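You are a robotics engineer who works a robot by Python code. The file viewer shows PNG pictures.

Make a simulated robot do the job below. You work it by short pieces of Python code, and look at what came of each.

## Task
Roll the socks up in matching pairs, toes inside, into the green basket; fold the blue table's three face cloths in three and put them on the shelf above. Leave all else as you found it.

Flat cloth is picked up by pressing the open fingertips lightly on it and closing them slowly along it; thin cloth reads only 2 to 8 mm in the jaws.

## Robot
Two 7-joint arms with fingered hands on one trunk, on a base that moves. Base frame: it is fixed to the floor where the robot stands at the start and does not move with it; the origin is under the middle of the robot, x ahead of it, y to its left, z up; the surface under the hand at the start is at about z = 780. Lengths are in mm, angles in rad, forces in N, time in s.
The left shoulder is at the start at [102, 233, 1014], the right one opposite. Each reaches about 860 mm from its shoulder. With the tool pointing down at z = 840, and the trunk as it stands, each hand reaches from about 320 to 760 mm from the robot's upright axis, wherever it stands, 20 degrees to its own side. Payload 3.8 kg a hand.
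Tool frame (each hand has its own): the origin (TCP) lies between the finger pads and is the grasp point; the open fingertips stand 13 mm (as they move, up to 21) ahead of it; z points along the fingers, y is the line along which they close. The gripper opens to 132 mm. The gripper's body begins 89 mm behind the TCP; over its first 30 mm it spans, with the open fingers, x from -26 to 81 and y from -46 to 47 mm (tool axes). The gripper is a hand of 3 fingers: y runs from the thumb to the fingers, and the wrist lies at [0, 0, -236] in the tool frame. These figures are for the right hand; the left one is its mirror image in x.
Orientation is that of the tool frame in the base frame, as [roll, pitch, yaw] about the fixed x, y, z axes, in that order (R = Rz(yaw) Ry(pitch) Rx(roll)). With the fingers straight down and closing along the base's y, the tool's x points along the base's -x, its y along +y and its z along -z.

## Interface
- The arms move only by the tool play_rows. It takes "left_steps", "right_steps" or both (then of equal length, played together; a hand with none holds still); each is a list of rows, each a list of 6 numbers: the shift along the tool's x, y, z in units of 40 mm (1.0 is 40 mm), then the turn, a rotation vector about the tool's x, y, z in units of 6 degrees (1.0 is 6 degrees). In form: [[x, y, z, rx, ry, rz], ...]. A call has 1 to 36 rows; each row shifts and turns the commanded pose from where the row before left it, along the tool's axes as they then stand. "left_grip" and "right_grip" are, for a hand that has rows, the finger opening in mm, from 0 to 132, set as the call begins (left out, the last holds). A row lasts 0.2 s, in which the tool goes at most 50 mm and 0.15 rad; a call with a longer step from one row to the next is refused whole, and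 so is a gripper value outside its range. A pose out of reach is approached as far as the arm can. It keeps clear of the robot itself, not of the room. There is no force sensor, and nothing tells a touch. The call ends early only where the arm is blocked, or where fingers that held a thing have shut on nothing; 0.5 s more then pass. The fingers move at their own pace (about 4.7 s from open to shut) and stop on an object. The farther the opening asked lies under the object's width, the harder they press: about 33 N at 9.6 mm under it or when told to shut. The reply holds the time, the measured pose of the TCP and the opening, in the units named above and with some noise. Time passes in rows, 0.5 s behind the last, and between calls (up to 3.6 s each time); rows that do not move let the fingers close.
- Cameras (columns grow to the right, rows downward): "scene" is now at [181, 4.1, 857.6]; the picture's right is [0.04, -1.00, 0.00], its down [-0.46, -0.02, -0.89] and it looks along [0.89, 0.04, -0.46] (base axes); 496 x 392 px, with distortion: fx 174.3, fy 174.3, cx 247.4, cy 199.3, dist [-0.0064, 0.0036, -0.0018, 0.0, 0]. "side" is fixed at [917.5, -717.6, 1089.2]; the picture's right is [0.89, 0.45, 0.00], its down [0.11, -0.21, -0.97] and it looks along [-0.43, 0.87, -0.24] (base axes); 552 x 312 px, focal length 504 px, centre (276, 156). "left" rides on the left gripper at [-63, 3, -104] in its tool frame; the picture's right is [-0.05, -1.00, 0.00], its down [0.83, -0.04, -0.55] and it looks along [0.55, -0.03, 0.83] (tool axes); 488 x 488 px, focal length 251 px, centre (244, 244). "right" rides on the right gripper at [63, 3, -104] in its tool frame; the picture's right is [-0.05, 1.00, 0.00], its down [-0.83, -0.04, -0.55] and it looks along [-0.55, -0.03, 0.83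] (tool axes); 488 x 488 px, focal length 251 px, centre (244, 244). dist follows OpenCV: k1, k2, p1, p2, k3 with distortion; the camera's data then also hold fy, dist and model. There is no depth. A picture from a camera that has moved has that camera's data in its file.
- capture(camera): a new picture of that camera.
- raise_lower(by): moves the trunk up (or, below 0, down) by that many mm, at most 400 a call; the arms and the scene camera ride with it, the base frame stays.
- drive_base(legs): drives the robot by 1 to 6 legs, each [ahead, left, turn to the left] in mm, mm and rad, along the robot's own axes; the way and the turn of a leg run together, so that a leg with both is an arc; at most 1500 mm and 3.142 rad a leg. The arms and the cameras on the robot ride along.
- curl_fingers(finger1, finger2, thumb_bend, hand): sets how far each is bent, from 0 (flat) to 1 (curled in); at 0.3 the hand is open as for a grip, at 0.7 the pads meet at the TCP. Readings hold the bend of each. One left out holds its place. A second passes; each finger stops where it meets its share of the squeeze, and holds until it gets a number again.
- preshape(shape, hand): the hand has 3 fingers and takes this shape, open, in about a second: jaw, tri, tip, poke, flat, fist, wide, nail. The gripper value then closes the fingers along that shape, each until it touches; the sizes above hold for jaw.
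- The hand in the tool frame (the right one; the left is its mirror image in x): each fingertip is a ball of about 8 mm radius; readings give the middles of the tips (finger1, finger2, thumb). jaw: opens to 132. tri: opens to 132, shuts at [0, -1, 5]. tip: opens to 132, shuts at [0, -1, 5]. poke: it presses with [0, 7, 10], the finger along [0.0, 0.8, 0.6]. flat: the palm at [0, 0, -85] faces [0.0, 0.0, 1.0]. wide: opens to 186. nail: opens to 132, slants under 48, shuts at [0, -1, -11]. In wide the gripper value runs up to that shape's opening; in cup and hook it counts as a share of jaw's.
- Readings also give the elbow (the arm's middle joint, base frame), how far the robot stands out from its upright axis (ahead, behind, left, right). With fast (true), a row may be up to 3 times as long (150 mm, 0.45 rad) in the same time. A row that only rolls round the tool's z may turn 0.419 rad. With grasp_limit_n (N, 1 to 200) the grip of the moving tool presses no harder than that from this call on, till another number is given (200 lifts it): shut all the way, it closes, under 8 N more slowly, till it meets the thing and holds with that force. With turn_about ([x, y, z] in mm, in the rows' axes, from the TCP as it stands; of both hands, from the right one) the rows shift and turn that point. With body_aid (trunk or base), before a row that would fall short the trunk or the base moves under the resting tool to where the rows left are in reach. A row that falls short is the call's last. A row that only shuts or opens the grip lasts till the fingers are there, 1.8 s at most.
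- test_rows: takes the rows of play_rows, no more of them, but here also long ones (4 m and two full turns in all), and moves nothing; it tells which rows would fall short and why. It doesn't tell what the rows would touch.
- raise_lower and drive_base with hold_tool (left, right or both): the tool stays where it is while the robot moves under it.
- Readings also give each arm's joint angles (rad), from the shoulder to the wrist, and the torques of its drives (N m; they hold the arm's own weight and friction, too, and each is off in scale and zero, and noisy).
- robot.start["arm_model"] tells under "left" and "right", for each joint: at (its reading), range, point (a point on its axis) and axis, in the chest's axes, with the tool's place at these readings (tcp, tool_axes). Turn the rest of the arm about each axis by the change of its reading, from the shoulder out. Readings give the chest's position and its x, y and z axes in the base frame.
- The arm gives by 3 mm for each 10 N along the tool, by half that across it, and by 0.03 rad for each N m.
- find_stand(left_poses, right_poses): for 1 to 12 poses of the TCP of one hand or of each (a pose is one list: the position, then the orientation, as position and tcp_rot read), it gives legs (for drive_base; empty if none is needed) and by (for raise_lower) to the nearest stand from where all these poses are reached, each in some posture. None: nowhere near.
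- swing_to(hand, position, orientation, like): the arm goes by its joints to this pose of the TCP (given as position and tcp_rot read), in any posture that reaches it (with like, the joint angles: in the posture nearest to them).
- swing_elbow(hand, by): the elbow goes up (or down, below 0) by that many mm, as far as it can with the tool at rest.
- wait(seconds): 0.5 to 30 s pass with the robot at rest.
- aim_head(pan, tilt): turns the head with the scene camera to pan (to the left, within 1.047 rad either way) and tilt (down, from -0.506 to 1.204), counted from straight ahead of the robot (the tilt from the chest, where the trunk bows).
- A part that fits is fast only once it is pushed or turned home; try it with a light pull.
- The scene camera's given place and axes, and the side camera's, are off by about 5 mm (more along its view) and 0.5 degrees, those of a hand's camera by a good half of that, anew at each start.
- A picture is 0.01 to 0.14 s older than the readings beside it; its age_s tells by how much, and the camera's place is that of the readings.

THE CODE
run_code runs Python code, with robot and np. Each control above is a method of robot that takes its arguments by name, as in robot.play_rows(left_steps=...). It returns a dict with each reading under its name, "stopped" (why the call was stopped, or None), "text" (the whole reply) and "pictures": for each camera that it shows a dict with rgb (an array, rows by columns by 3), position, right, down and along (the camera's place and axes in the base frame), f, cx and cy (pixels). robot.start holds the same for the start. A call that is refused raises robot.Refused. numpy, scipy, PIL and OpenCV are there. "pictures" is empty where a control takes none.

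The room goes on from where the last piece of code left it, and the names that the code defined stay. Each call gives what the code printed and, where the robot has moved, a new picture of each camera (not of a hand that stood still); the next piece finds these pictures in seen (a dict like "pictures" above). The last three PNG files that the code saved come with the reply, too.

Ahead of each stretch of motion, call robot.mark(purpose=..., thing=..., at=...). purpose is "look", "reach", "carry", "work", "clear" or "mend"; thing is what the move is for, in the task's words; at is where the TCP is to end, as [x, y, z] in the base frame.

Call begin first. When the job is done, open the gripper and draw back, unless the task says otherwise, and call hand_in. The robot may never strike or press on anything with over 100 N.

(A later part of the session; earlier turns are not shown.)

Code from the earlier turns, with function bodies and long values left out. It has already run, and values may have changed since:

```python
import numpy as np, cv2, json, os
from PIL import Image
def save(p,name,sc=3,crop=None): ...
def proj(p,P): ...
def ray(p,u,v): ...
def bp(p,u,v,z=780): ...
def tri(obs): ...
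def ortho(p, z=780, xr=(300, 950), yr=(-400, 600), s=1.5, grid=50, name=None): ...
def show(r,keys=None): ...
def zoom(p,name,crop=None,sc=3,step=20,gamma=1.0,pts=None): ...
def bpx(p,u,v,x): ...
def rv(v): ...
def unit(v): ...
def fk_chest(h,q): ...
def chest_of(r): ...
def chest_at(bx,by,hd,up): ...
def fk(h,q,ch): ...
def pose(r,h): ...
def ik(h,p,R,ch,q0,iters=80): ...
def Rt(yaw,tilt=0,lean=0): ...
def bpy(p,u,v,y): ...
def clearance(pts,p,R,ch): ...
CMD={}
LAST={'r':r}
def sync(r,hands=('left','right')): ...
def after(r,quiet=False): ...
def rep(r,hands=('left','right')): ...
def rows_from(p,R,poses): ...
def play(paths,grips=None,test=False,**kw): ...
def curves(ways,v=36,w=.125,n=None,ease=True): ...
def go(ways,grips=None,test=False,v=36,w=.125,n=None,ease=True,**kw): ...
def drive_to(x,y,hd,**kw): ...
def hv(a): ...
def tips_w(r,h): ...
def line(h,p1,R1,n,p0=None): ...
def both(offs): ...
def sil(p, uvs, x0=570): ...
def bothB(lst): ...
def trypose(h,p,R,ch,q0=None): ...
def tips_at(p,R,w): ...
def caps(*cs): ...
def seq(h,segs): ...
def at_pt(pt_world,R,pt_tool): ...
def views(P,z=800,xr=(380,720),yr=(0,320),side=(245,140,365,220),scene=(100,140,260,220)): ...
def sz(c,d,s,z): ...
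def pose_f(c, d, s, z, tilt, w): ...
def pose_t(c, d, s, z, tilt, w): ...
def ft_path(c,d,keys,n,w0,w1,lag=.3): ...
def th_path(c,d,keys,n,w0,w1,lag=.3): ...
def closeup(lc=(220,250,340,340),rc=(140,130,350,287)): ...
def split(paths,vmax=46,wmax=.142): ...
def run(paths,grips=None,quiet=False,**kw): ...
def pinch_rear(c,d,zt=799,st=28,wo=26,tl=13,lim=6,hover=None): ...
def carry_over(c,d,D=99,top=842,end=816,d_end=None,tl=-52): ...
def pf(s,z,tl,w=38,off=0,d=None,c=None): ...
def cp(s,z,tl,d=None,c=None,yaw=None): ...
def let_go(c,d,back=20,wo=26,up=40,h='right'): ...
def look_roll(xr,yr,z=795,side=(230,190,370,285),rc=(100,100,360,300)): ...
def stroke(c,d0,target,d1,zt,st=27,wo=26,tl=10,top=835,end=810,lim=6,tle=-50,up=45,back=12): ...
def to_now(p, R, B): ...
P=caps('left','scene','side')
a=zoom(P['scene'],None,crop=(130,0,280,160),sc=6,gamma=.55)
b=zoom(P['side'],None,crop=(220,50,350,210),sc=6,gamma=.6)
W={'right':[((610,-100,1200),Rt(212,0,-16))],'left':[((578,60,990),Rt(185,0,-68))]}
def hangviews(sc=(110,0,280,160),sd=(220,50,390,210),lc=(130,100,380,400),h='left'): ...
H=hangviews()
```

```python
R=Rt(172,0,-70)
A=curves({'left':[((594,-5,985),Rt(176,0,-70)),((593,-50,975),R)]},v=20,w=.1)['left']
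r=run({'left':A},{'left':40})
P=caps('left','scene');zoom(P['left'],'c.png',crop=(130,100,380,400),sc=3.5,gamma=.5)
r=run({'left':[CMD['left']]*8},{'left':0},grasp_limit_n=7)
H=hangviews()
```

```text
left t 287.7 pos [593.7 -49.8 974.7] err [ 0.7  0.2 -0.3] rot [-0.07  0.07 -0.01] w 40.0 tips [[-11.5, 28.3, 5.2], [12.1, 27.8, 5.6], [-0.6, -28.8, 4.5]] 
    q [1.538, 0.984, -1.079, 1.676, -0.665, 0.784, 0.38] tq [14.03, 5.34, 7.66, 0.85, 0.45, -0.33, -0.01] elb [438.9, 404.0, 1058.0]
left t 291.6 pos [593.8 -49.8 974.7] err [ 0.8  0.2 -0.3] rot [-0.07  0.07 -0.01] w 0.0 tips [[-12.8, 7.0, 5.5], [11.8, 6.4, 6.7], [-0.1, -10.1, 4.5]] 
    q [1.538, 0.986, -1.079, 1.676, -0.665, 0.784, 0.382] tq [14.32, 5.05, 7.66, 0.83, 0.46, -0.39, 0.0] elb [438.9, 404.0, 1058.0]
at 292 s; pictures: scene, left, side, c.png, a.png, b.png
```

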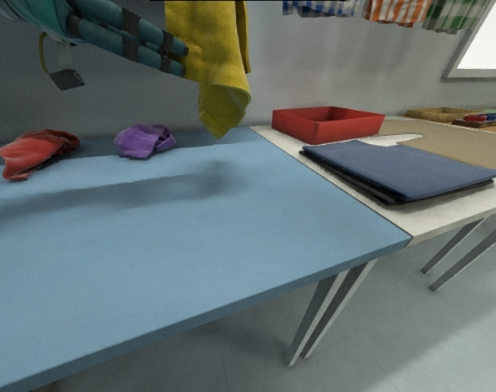

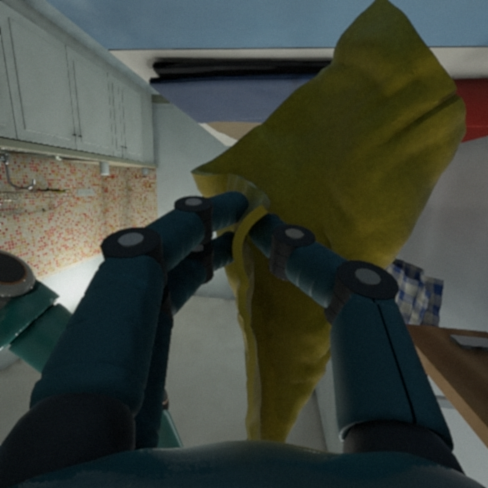

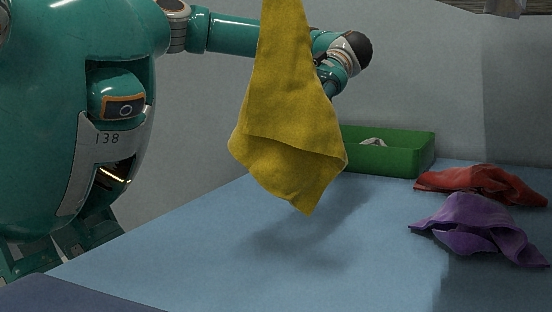

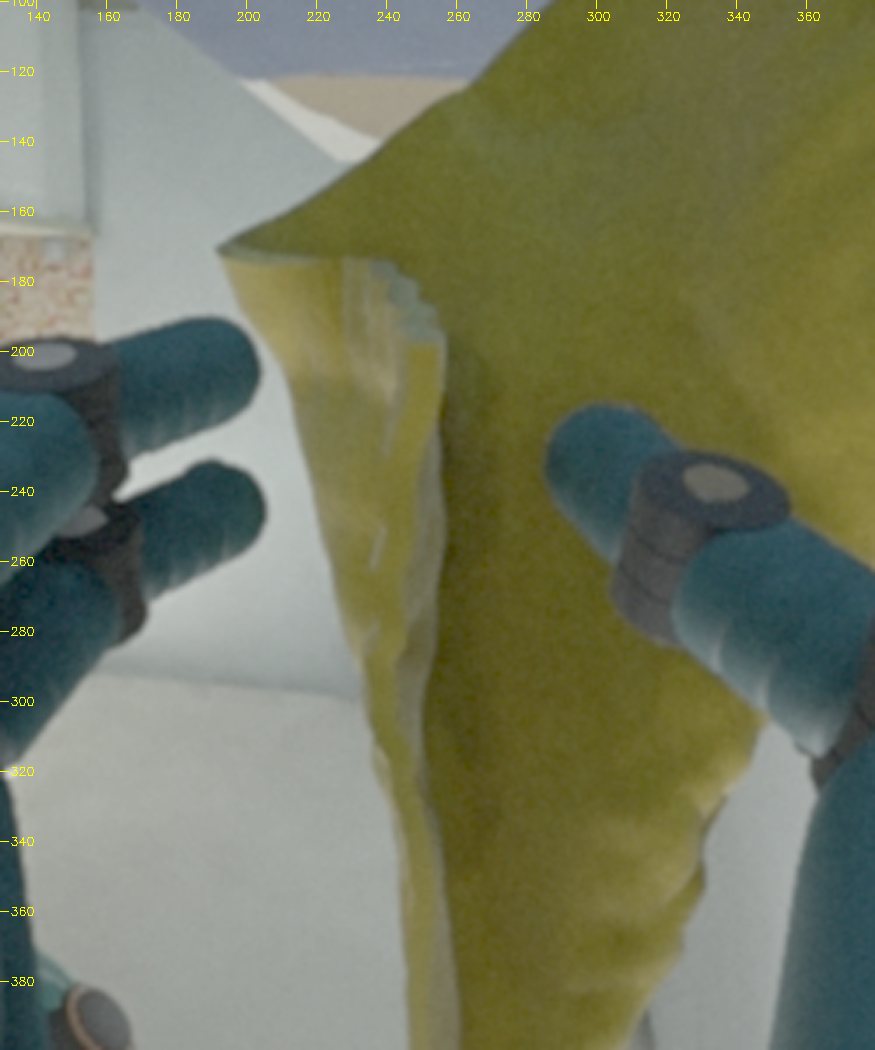

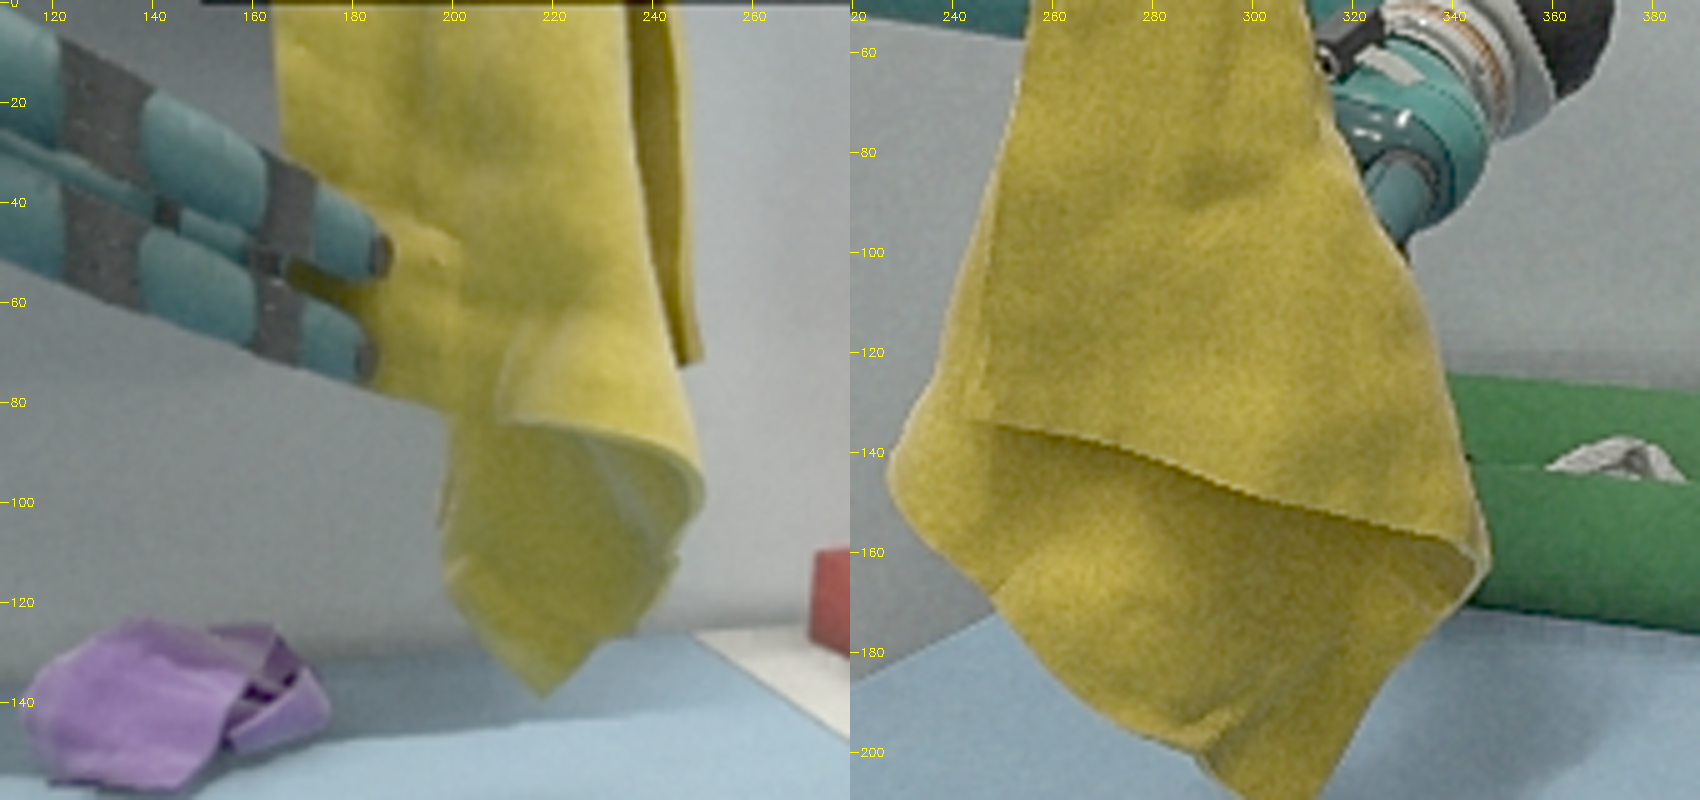

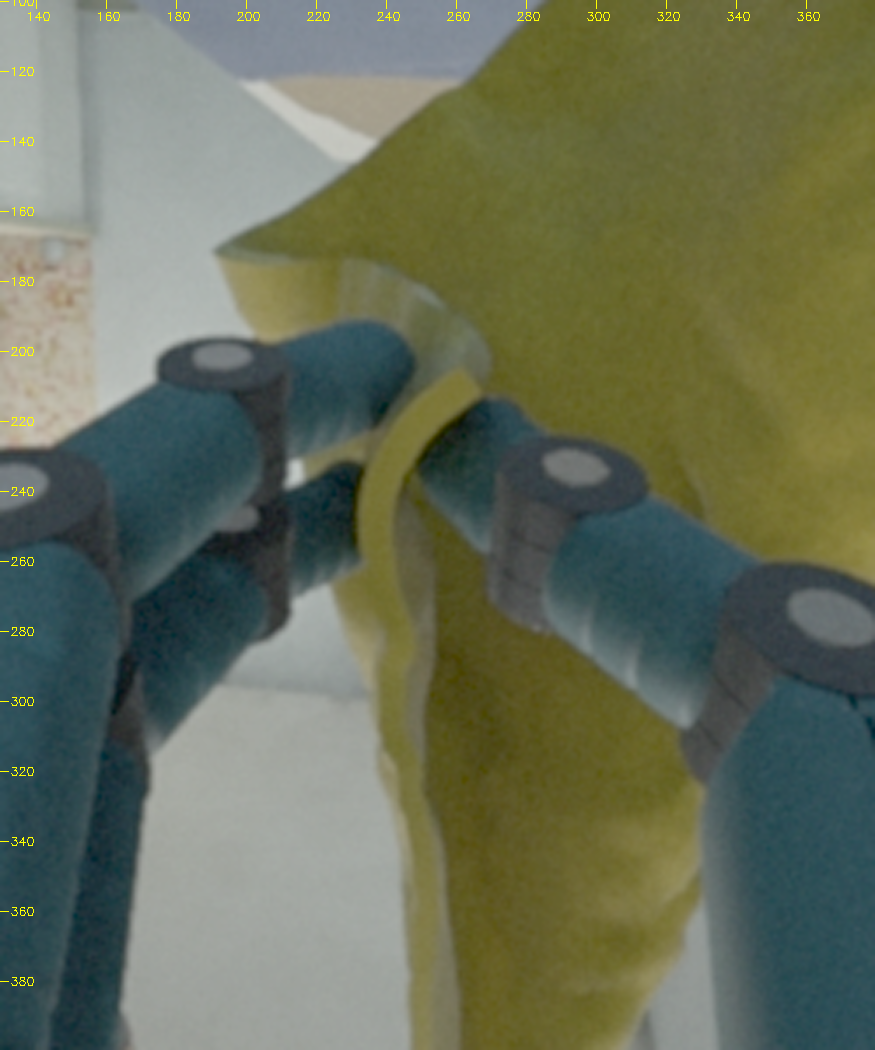

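```python
robot.mark(purpose='work',thing='yellow face cloth: open it out',at=[715,103,1075])
tp=np.array([0,-1,5.])
def tipw(h): return CMD[h][0]+CMD[h][1]@tp
a0,b0=tipw('left'),tipw('right');print(np.linalg.norm(a0-b0))
def spread_ways(a0,b0,a1,b1,Rl,Rr,fs=(.25,.5,.75,1),slack=6):
    m0,m1=(a0+b0)/2,(a1+b1)/2;d0,d1=a0-b0,a1-b1;l0,l1=np.linalg.norm(d0),np.linalg.norm(d1)
    ax=np.cross(d0,d1);ang=np.arctan2(np.linalg.norm(ax),d0@d1);ax/=np.linalg.norm(ax);W={'left':[],'right':[]}
    for f in fs:
        d=rv(ax*ang*f)@d0/l0*(l0+(l1-l0)*f-slack*np.sin(np.pi*f));m=m0+(m1-m0)*f
        W['left'].append(at_pt(m+d/2,Rl(f),tp));W['right'].append(at_pt(m-d/2,Rr(f),tp))
    return W
W=spread_ways(a0,b0,np.array([712,103,1070.]),np.array([712,-125,1070.]),lambda f:Rt(172+8*f,28*f,-70+62*f),lambda f:Rt(212-17*f,28*f,-16+22*f))
r=run(curves(W,v=22,w=.1))
P=caps('left','right','scene','side')
```

```text
227.32357026500958
left t 294.8 pos [ 710.4  103.1 1073.9] err [ 1.61 -0.6  -0.  ] rot [ 0.   -0.   -0.11] w 0.0 tips [[-12.8, 7.0, 5.5], [11.8, 6.4, 6.7], [-0.1, -10.1, 4.5]] 
    q [2.293, 1.096, -1.492, 1.653, -1.513, 1.258, 1.052] tq [14.02, 3.03, 6.12, -3.03, -0.78, 0.11, 0.04] elb [427.1, 377.9, 1253.1]
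right t 294.8 pos [ 710.  -125.4 1073.3] err [ 0.97  0.94 -0.62] rot [-0.27 -0.15 -0.09] w 0.0 tips [[12.5, 6.7, 5.7], [-12.2, 8.9, 4.7], [0.7, -9.4, 5.0]] 
    q [2.466, 1.152, -1.773, 1.644, -1.286, 1.066, 0.696] tq [13.99, 2.29, 5.48, -2.48, -0.55, 0.16, -0.11] elb [410.0, -400.0, 1284.8]
at 296 s; pictures: scene, right, left, side
```

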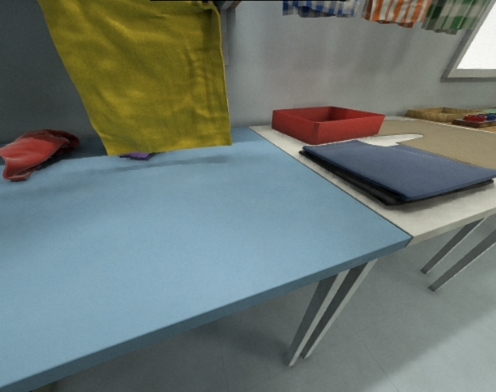

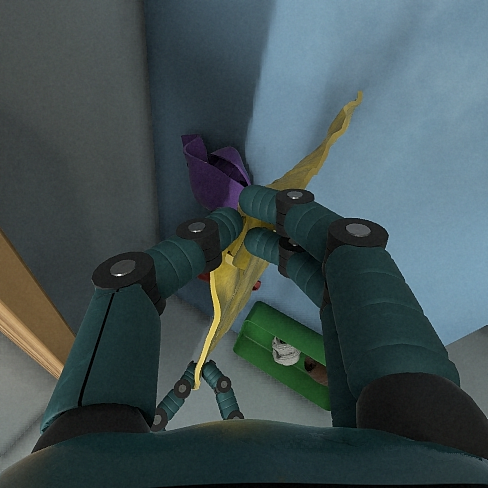

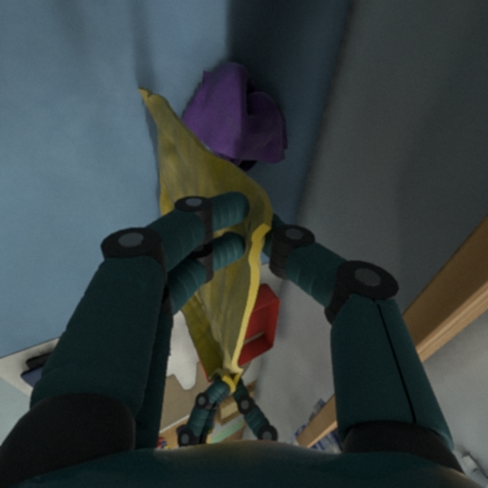

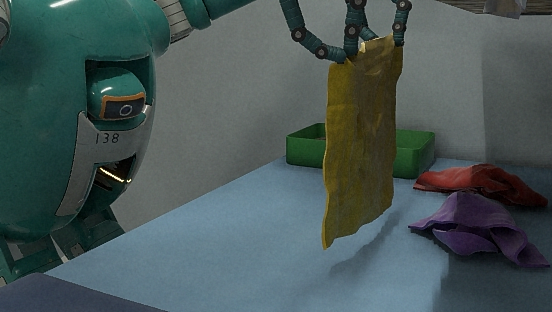

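```python
zoom(P['side'],'a.png',crop=(290,10,430,260),sc=5,gamma=.6)
zoom(P['scene'],'b.png',crop=(30,0,250,170),sc=5,gamma=.7)
br=tri([(P['scene'],231,145),(P['side'],324,249),(P['right'],360,93)]);bl=tri([(P['scene'],108,155),(P['side'],390,205),(P['left'],140,90)])
print(br,bl,np.linalg.norm(br[0]-bl[0]))
ch=chest_of(LAST['r'])
for x in (440,470,500):
  for tl in (-15,0,15,30):
    print(x,tl,[ (round(e,1),round(c),round(q[3],2)) for q,e,c in [trypose('left',(x,103,810),Rt(180,tl,-8),ch),trypose('right',(x,-125,810),Rt(195,tl,6),ch)]])
```

```text
(array([ 701.91, -144.04,  814.78]), [1.8435245173330972, 2.25695732163387, 2.048419996193445]) (array([719.02, 117.32, 807.36]), [9.05212911400914, 8.537777614737076, 5.252808246484592]) 262.0261715198678
440 -15 [(np.float64(0.0), 126, np.float64(2.15)), (np.float64(0.0), 125, np.float64(2.13))]
440 0 [(np.float64(0.0), 99, np.float64(2.37)), (np.float64(0.0), 101, np.float64(2.36))]
440 15 [(np.float64(42.1), 69, np.float64(2.49)), (np.float64(44.2), 79, np.float64(2.49))]
440 30 [(np.float64(143.6), 45, np.float64(2.49)), (np.float64(164.5), 75, np.float64(2.49))]
470 -15 [(np.float64(0.0), 154, np.float64(2.04)), (np.float64(0.0), 153, np.float64(2.02))]
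470 0 [(np.float64(0.0), 127, np.float64(2.27)), (np.float64(0.0), 129, np.float64(2.26))]
470 15 [(np.float64(0.0), 81, np.float64(2.46)), (np.float64(0.0), 92, np.float64(2.46))]
470 30 [(np.float64(79.1), 53, np.float64(2.49)), (np.float64(92.0), 78, np.float64(2.49))]
500 -15 [(np.float64(0.0), 182, np.float64(1.92)), (np.float64(0.0), 181, np.float64(1.9))]
500 0 [(np.float64(0.0), 155, np.float64(2.16)), (np.float64(0.0), 158, np.float64(2.15))]
500 15 [(np.float64(0.0), 108, np.float64(2.36)), (np.float64(0.0), 119, np.float64(2.36))]
500 30 [(np.float64(15.5), 59, np.float64(2.49)), (np.float64(23.3), 82, np.float64(2.49))]
at 296 s; pictures: a.png, b.png
```

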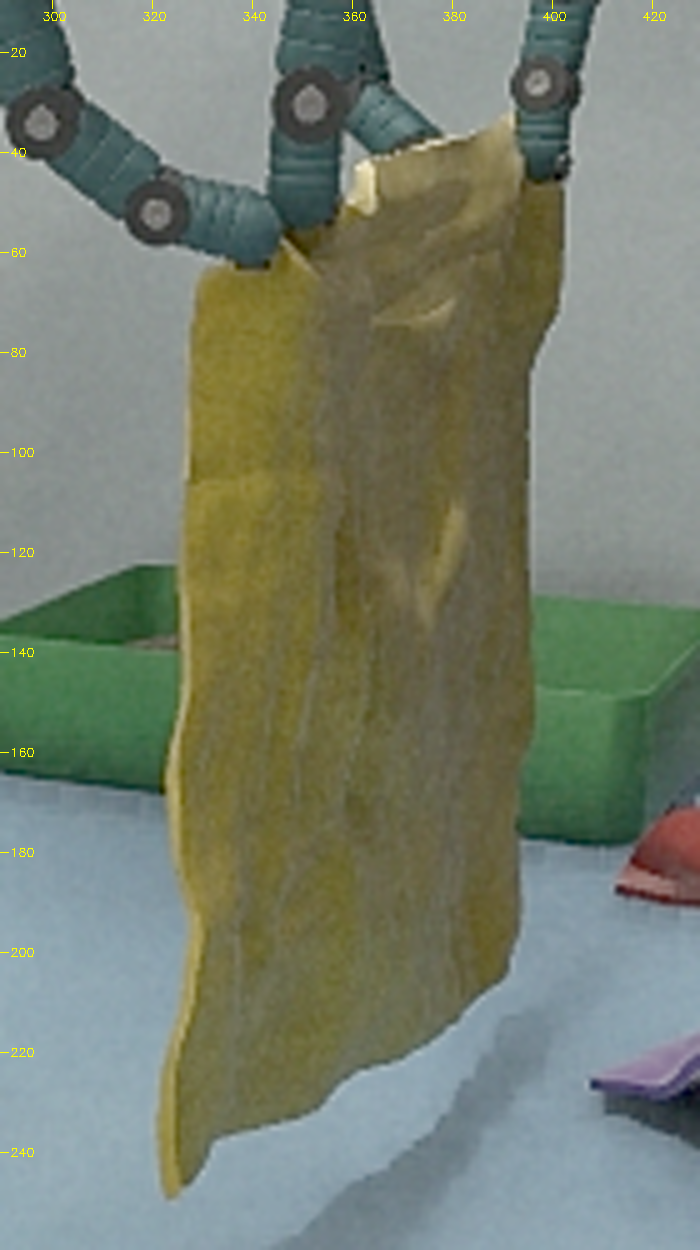

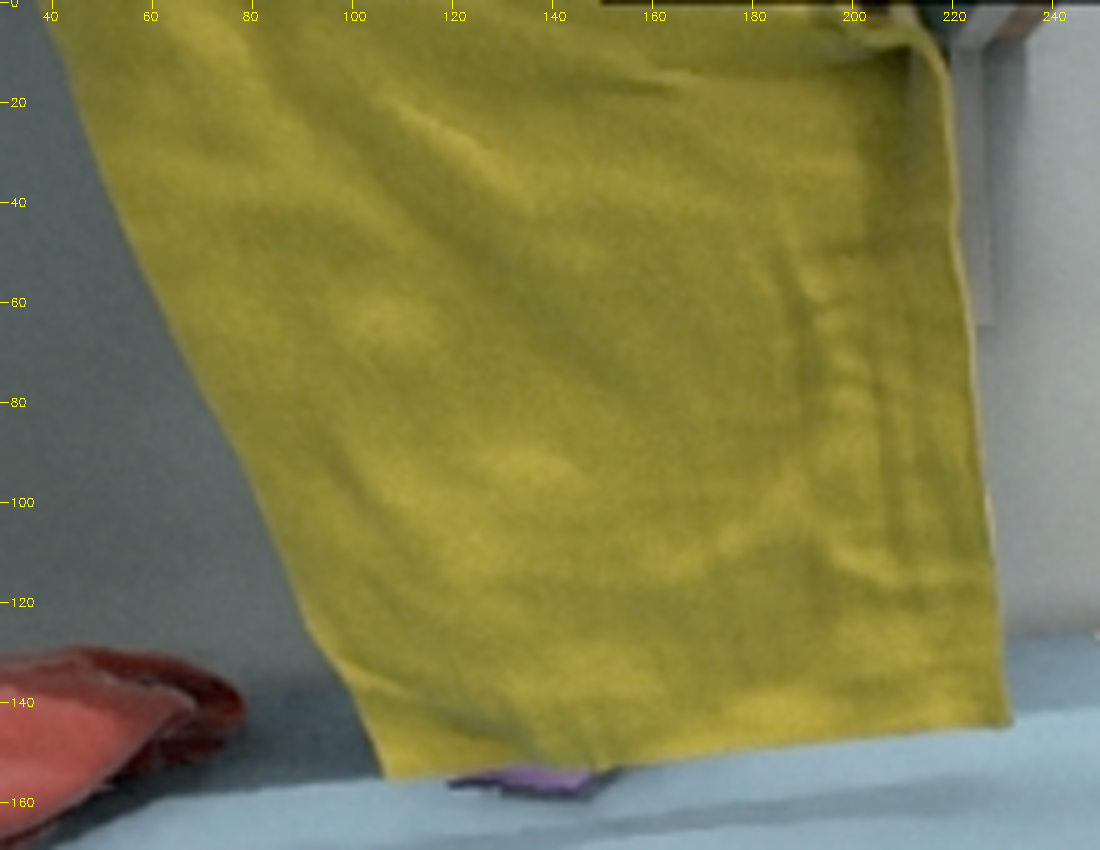

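```python
robot.mark(purpose='work',thing='yellow face cloth: lay it flat',at=[520,103,865])
def both(x,z,tl,yl=103,yr=-125,dxl=0,dxr=0):
    return at_pt([x+dxl,yl,z],Rt(180,tl,-8),tp),at_pt([x+dxr,yr,z],Rt(195,tl,6),tp)
def ways(keys,**kw):
    B=[both(*k,**kw) for k in keys];return {'left':[b[0] for b in B],'right':[b[1] for b in B]}
r=run(curves(ways([(733,1050,30),(712,1030,30),(660,997,28),(590,935,22),(520,865,8)]),v=17,w=.1))
P=caps('left','right','scene','side')
zoom(P['side'],'a.png',crop=(200,120,440,290),sc=6,gamma=.6)
a=ortho(P['scene'],z=785,xr=(460,800),yr=(-200,180),s=2.2,grid=20);b=ortho(P['left'],z=785,xr=(460,800),yr=(-200,180),s=2.2,grid=20);c=ortho(P['right'],z=785,xr=(460,800),yr=(-200,180),s=2.2,grid=20)
Image.fromarray(np.hstack([b,c])).save('b.png')
```

```text
left t 300.3 pos [518.9 103.3 868.8] err [ 0.58 -0.4  -0.96] rot [-0.    0.02  0.26] w 0.0 tips [[-12.8, 7.0, 5.5], [11.9, 7.4, 6.5], [-0.1, -10.1, 4.5]] 
    q [2.059, 1.175, -1.66, 2.236, -1.634, 1.094, 1.497] tq [12.05, 2.84, 6.25, -0.88, -0.12, -0.01, 0.02] elb [426.1, 414.0, 1193.1]
right t 300.3 pos [ 519.1 -125.4  869.1] err [ 0.59  0.54 -0.69] rot [0.07 0.04 0.03] w 0.0 tips [[11.9, 1.1, 4.5], [-12.2, 8.9, 4.7], [-0.3, -7.6, 4.0]] 
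    q [2.318, 1.152, -1.983, 2.225, -1.525, 0.901, 1.211] tq [11.94, 1.11, 5.49, -0.66, 0.0, 0.09, -0.06] elb [425.0, -410.0, 1246.0]
at 300 s; pictures: scene, right, left, side, a.png, b.png
```

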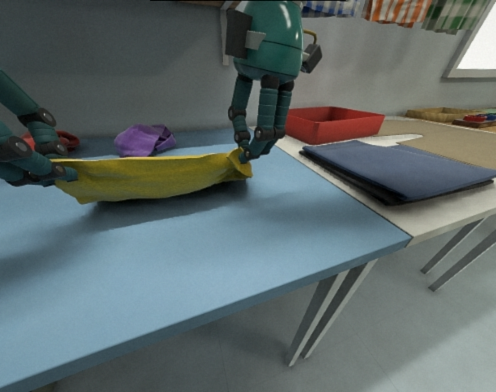

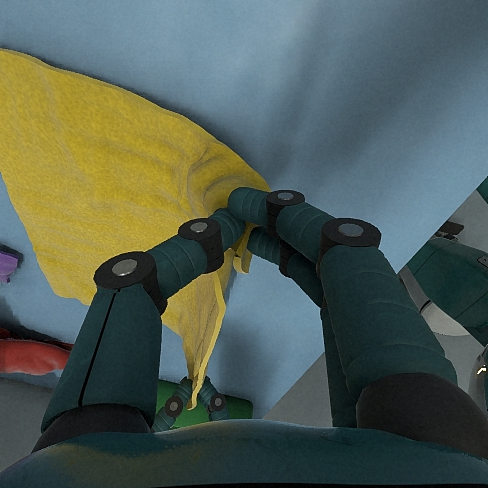

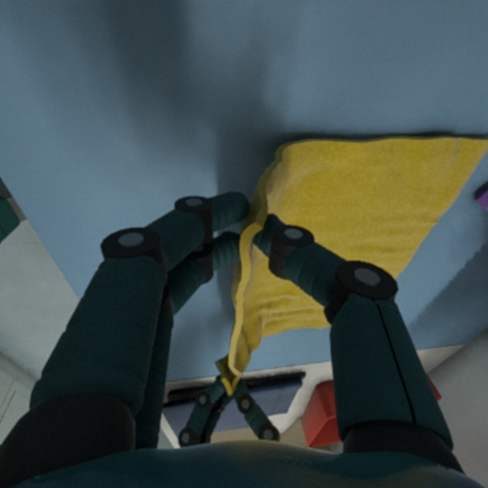

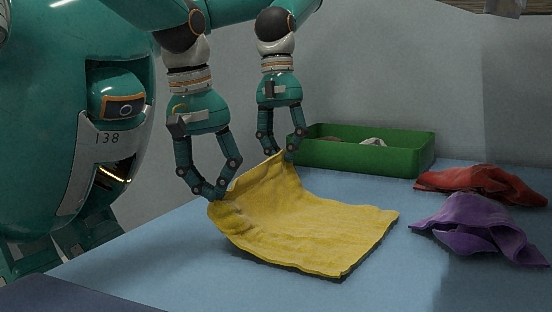

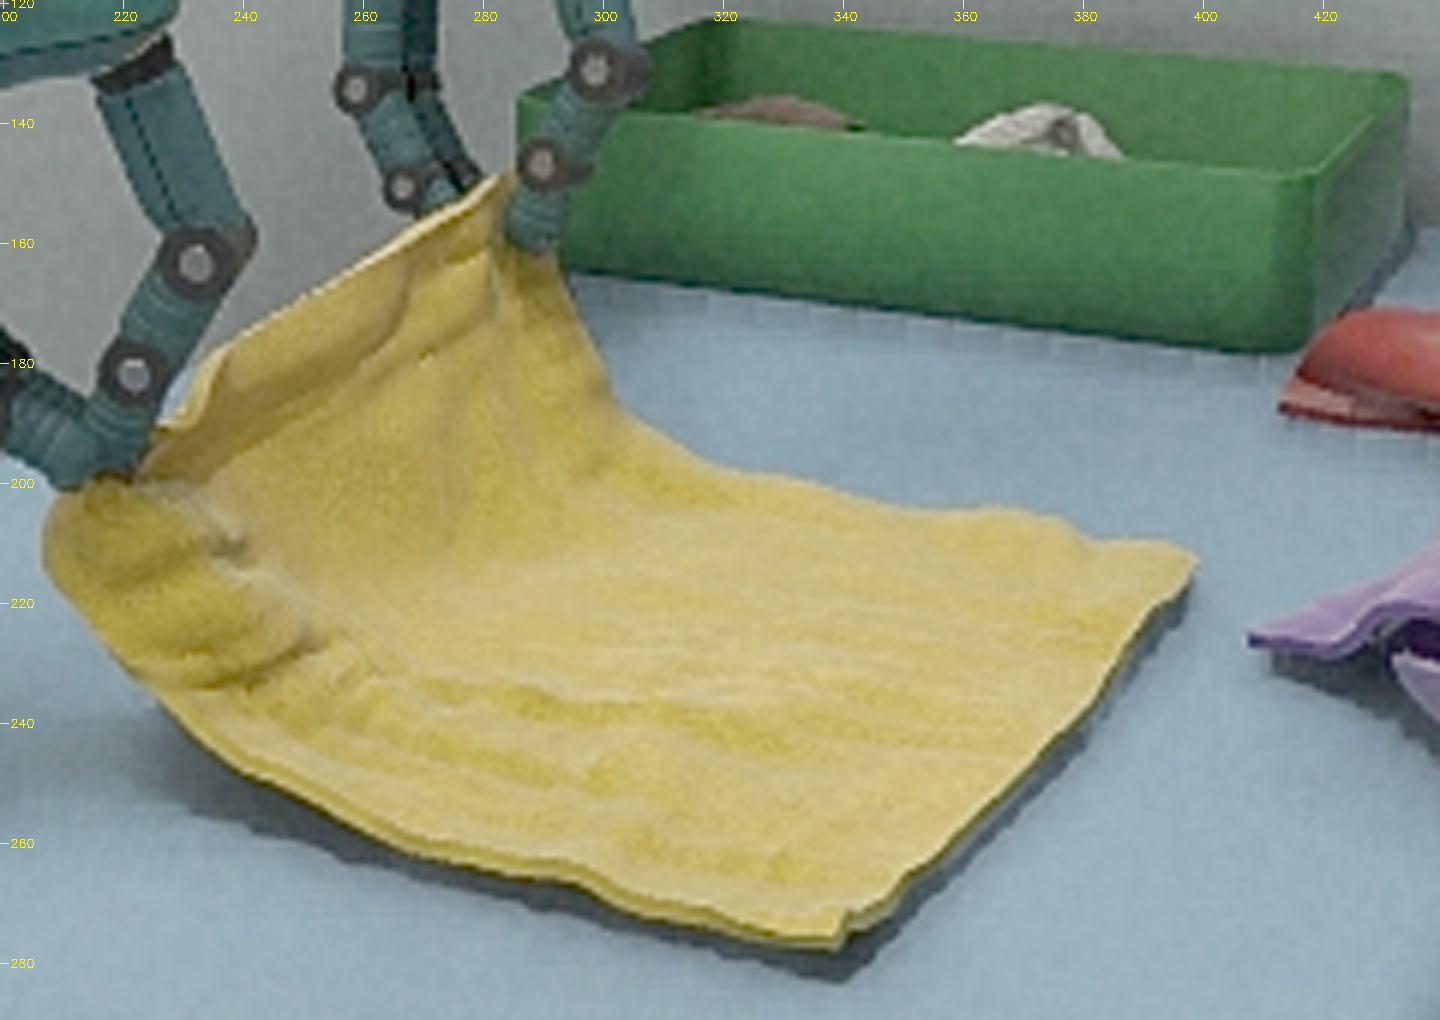

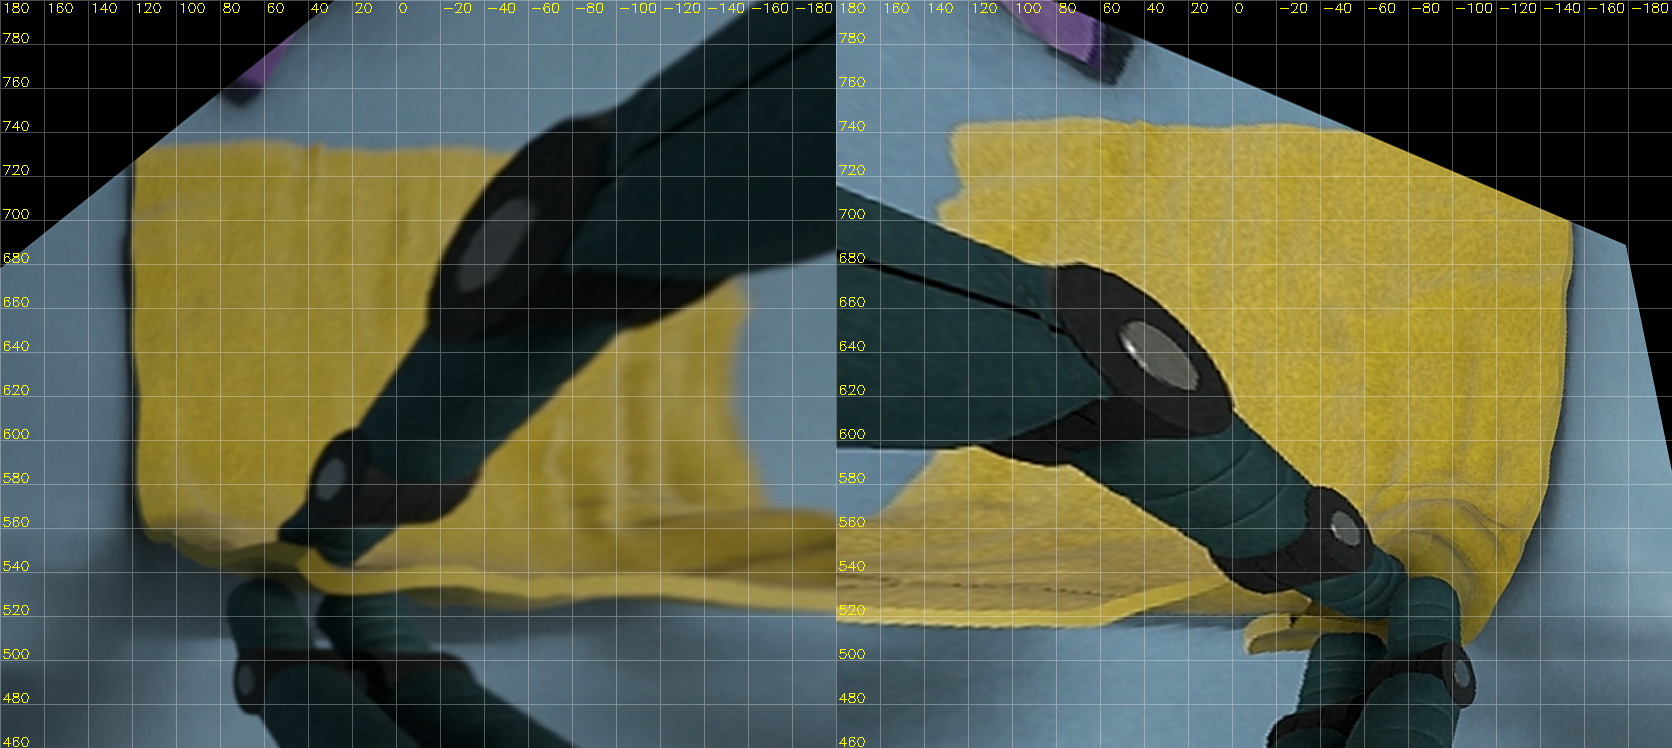

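```python
print(bp(P['side'],339,277,784),bp(P['side'],399,214,784))
robot.mark(purpose='work',thing='yellow face cloth: fold the first third over',at=[622,101,803])
r=run(curves(ways([(556,860,-4),(596,836,-18),(616,812,-26),(622,802,-28)],yl=101,yr=-124),v=11,w=.09))
P=caps('left','right','scene','side')
zoom(P['side'],'a.png',crop=(220,150,420,290),sc=7,gamma=.6)
def top2(P,xr=(500,780),yr=(-190,160),z=788,s=2.4,name='b.png'):
    Image.fromarray(np.hstack([(255*(ortho(P[h],z=z,xr=xr,yr=yr,s=s,grid=20)/255.)**.75).astype(np.uint8) for h in('left','right')])).save(name)
top2(P)
```

```text
[ 723.74 -148.37  784.  ] [737.95 120.89 784.  ]
left t 303.5 pos [624.3 101.8 806.1] err [ 0.86  0.1  -0.74] rot [-0.17  0.01  0.08] w 0.0 tips [[-12.8, 7.0, 5.5], [11.9, 7.4, 6.5], [-0.1, -9.4, 4.8]] 
    q [1.841, 0.667, -1.592, 0.963, -0.998, 1.59, 0.641] tq [17.18, 4.74, 5.3, -1.01, 0.13, 0.3, 0.0] elb [491.0, 289.0, 1092.9]
right t 303.5 pos [ 624.  -123.6  806.8] err [ 0.46  0.53 -0.06] rot [-0.   -0.01 -0.29] w 0.0 tips [[11.9, 1.1, 4.5], [-12.0, 9.1, 6.3], [0.0, -7.2, 4.3]] 
    q [1.967, 0.593, -1.859, 0.929, -0.883, 1.587, 0.374] tq [18.25, 4.63, 4.02, -0.97, -0.04, 0.4, 0.03] elb [501.0, -269.9, 1119.2]
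at 304 s; pictures: scene, right, left, side, a.png, b.png
```

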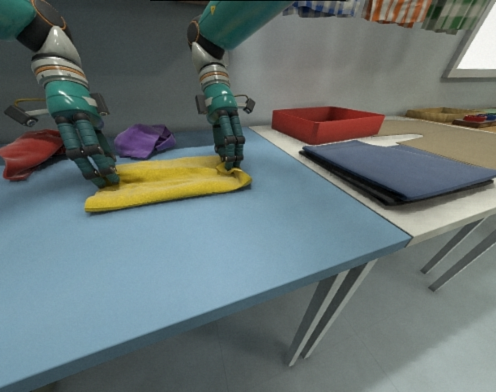

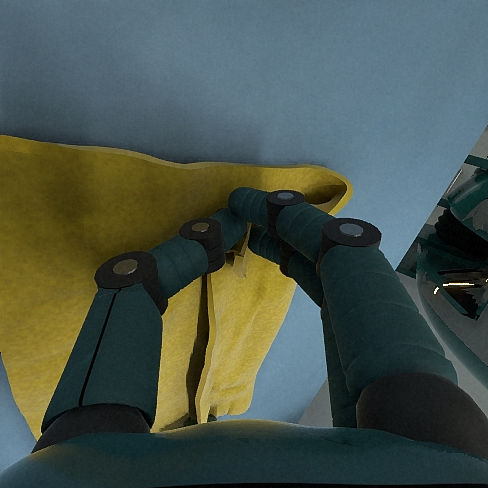

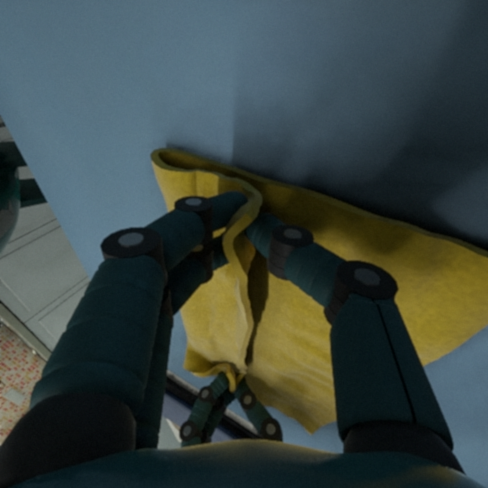

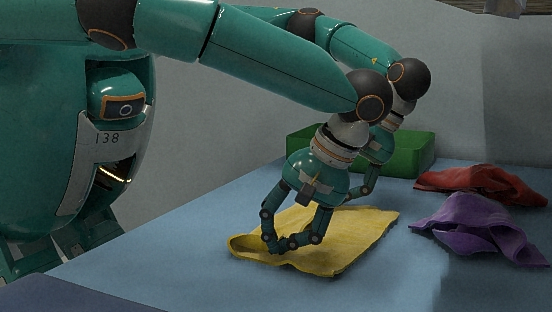

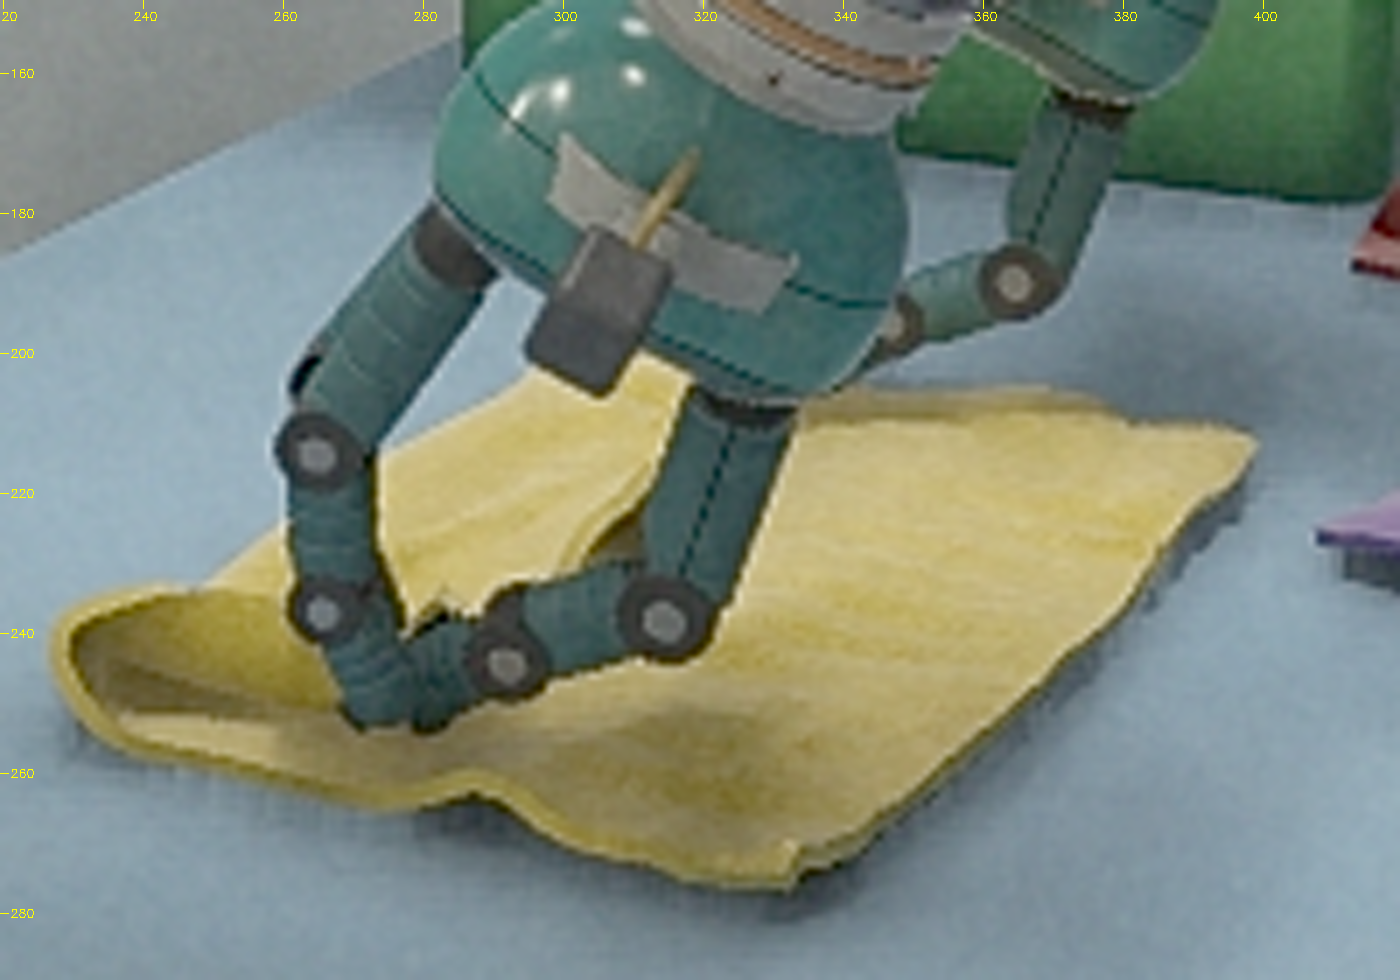

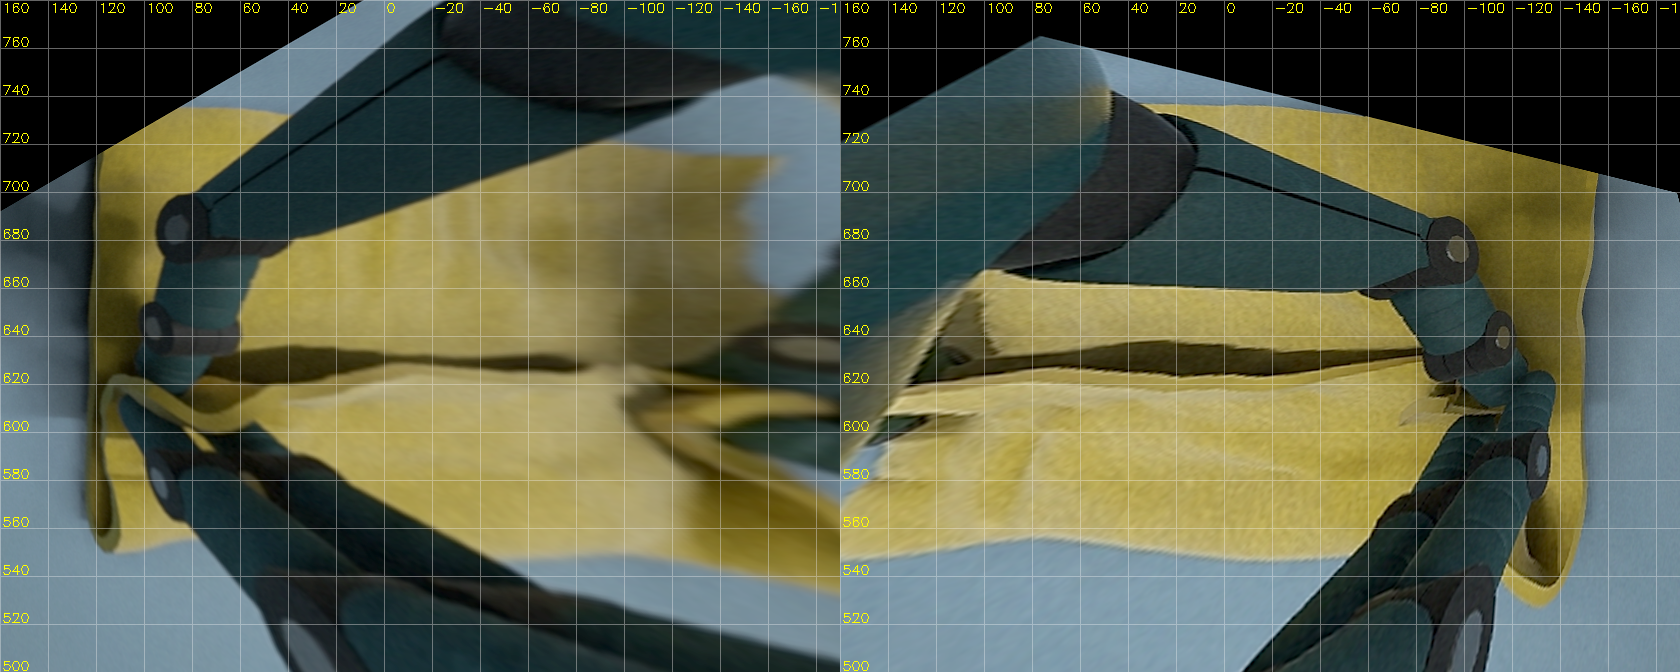

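```python
robot.mark(purpose='clear',thing='yellow face cloth: let go of the first flap',at=[700,96,850])
def fpose(h,x,y,z,tl,w,yaw=180,ln=0): return at_pt([x,y,z],Rt(yaw,tl,ln),[0,w/2+8,5.3])
def tpose(h,x,y,z,tl,w,yaw=180,ln=0): return at_pt([x,y,z],Rt(yaw,tl,ln),[0,-w/2-9,4.2])
A={'left':[],'right':[]}
for i in range(7):
    f=(i+1)/7;w=min(38,5.6*(i+1.3));tl=-28+14*f
    A['left'].append(tpose('left',631+50*f,101,798+5*f,tl,w,180,-8));A['right'].append(tpose('right',631+50*f,-124,798+5*f,tl,w,195-5*f,6))
keep=dict(CMD)
for h in A: CMD[h]=A[h][-1]
Bq=curves({'left':[((668,100,838),Rt(180,-8,-4)),((700,97,852),Rt(180,-3,0))],'right':[((668,-125,838),Rt(185,-8,3)),((696,-127,852),Rt(180,-3,0))]},v=14,w=.1)
CMD.update(keep)
r=run({h:A[h]+Bq[h] for h in A},{'left':36,'right':36})
P=caps('left','right','scene','side')
zoom(P['side'],'a.png',crop=(220,150,420,290),sc=7,gamma=.6)
top2(P)
```

```text
left t 306.7 pos [700.9  97.1 850.7] err [ 0.9  0.1 -1.3] rot [-0.19  0.22  0.14] w 35.4 tips [[-12.7, 25.9, 4.5], [12.0, 26.0, 5.4], [-0.2, -27.0, 3.7]] 
    q [2.023, 0.709, -1.67, 1.131, -1.251, 1.363, 0.787] tq [18.07, 4.48, 5.57, -1.32, -0.15, -0.11, 0.08] elb [491.1, 285.9, 1151.1]
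right t 306.7 pos [ 697.1 -127.1  851.9] err [ 1.1 -0.1 -0.1] rot [-0.19 -0.28 -0.12] w 36.4 tips [[12.6, 25.5, 6.0], [-11.9, 26.4, 5.3], [0.2, -26.7, 3.9]] 
    q [2.154, 0.749, -1.936, 1.203, -1.052, 1.22, 0.745] tq [16.99, 3.42, 5.52, -1.64, 0.05, 0.13, -0.06] elb [489.1, -302.9, 1188.0]
at 307 s; pictures: scene, right, left, side, a.png, b.png
```

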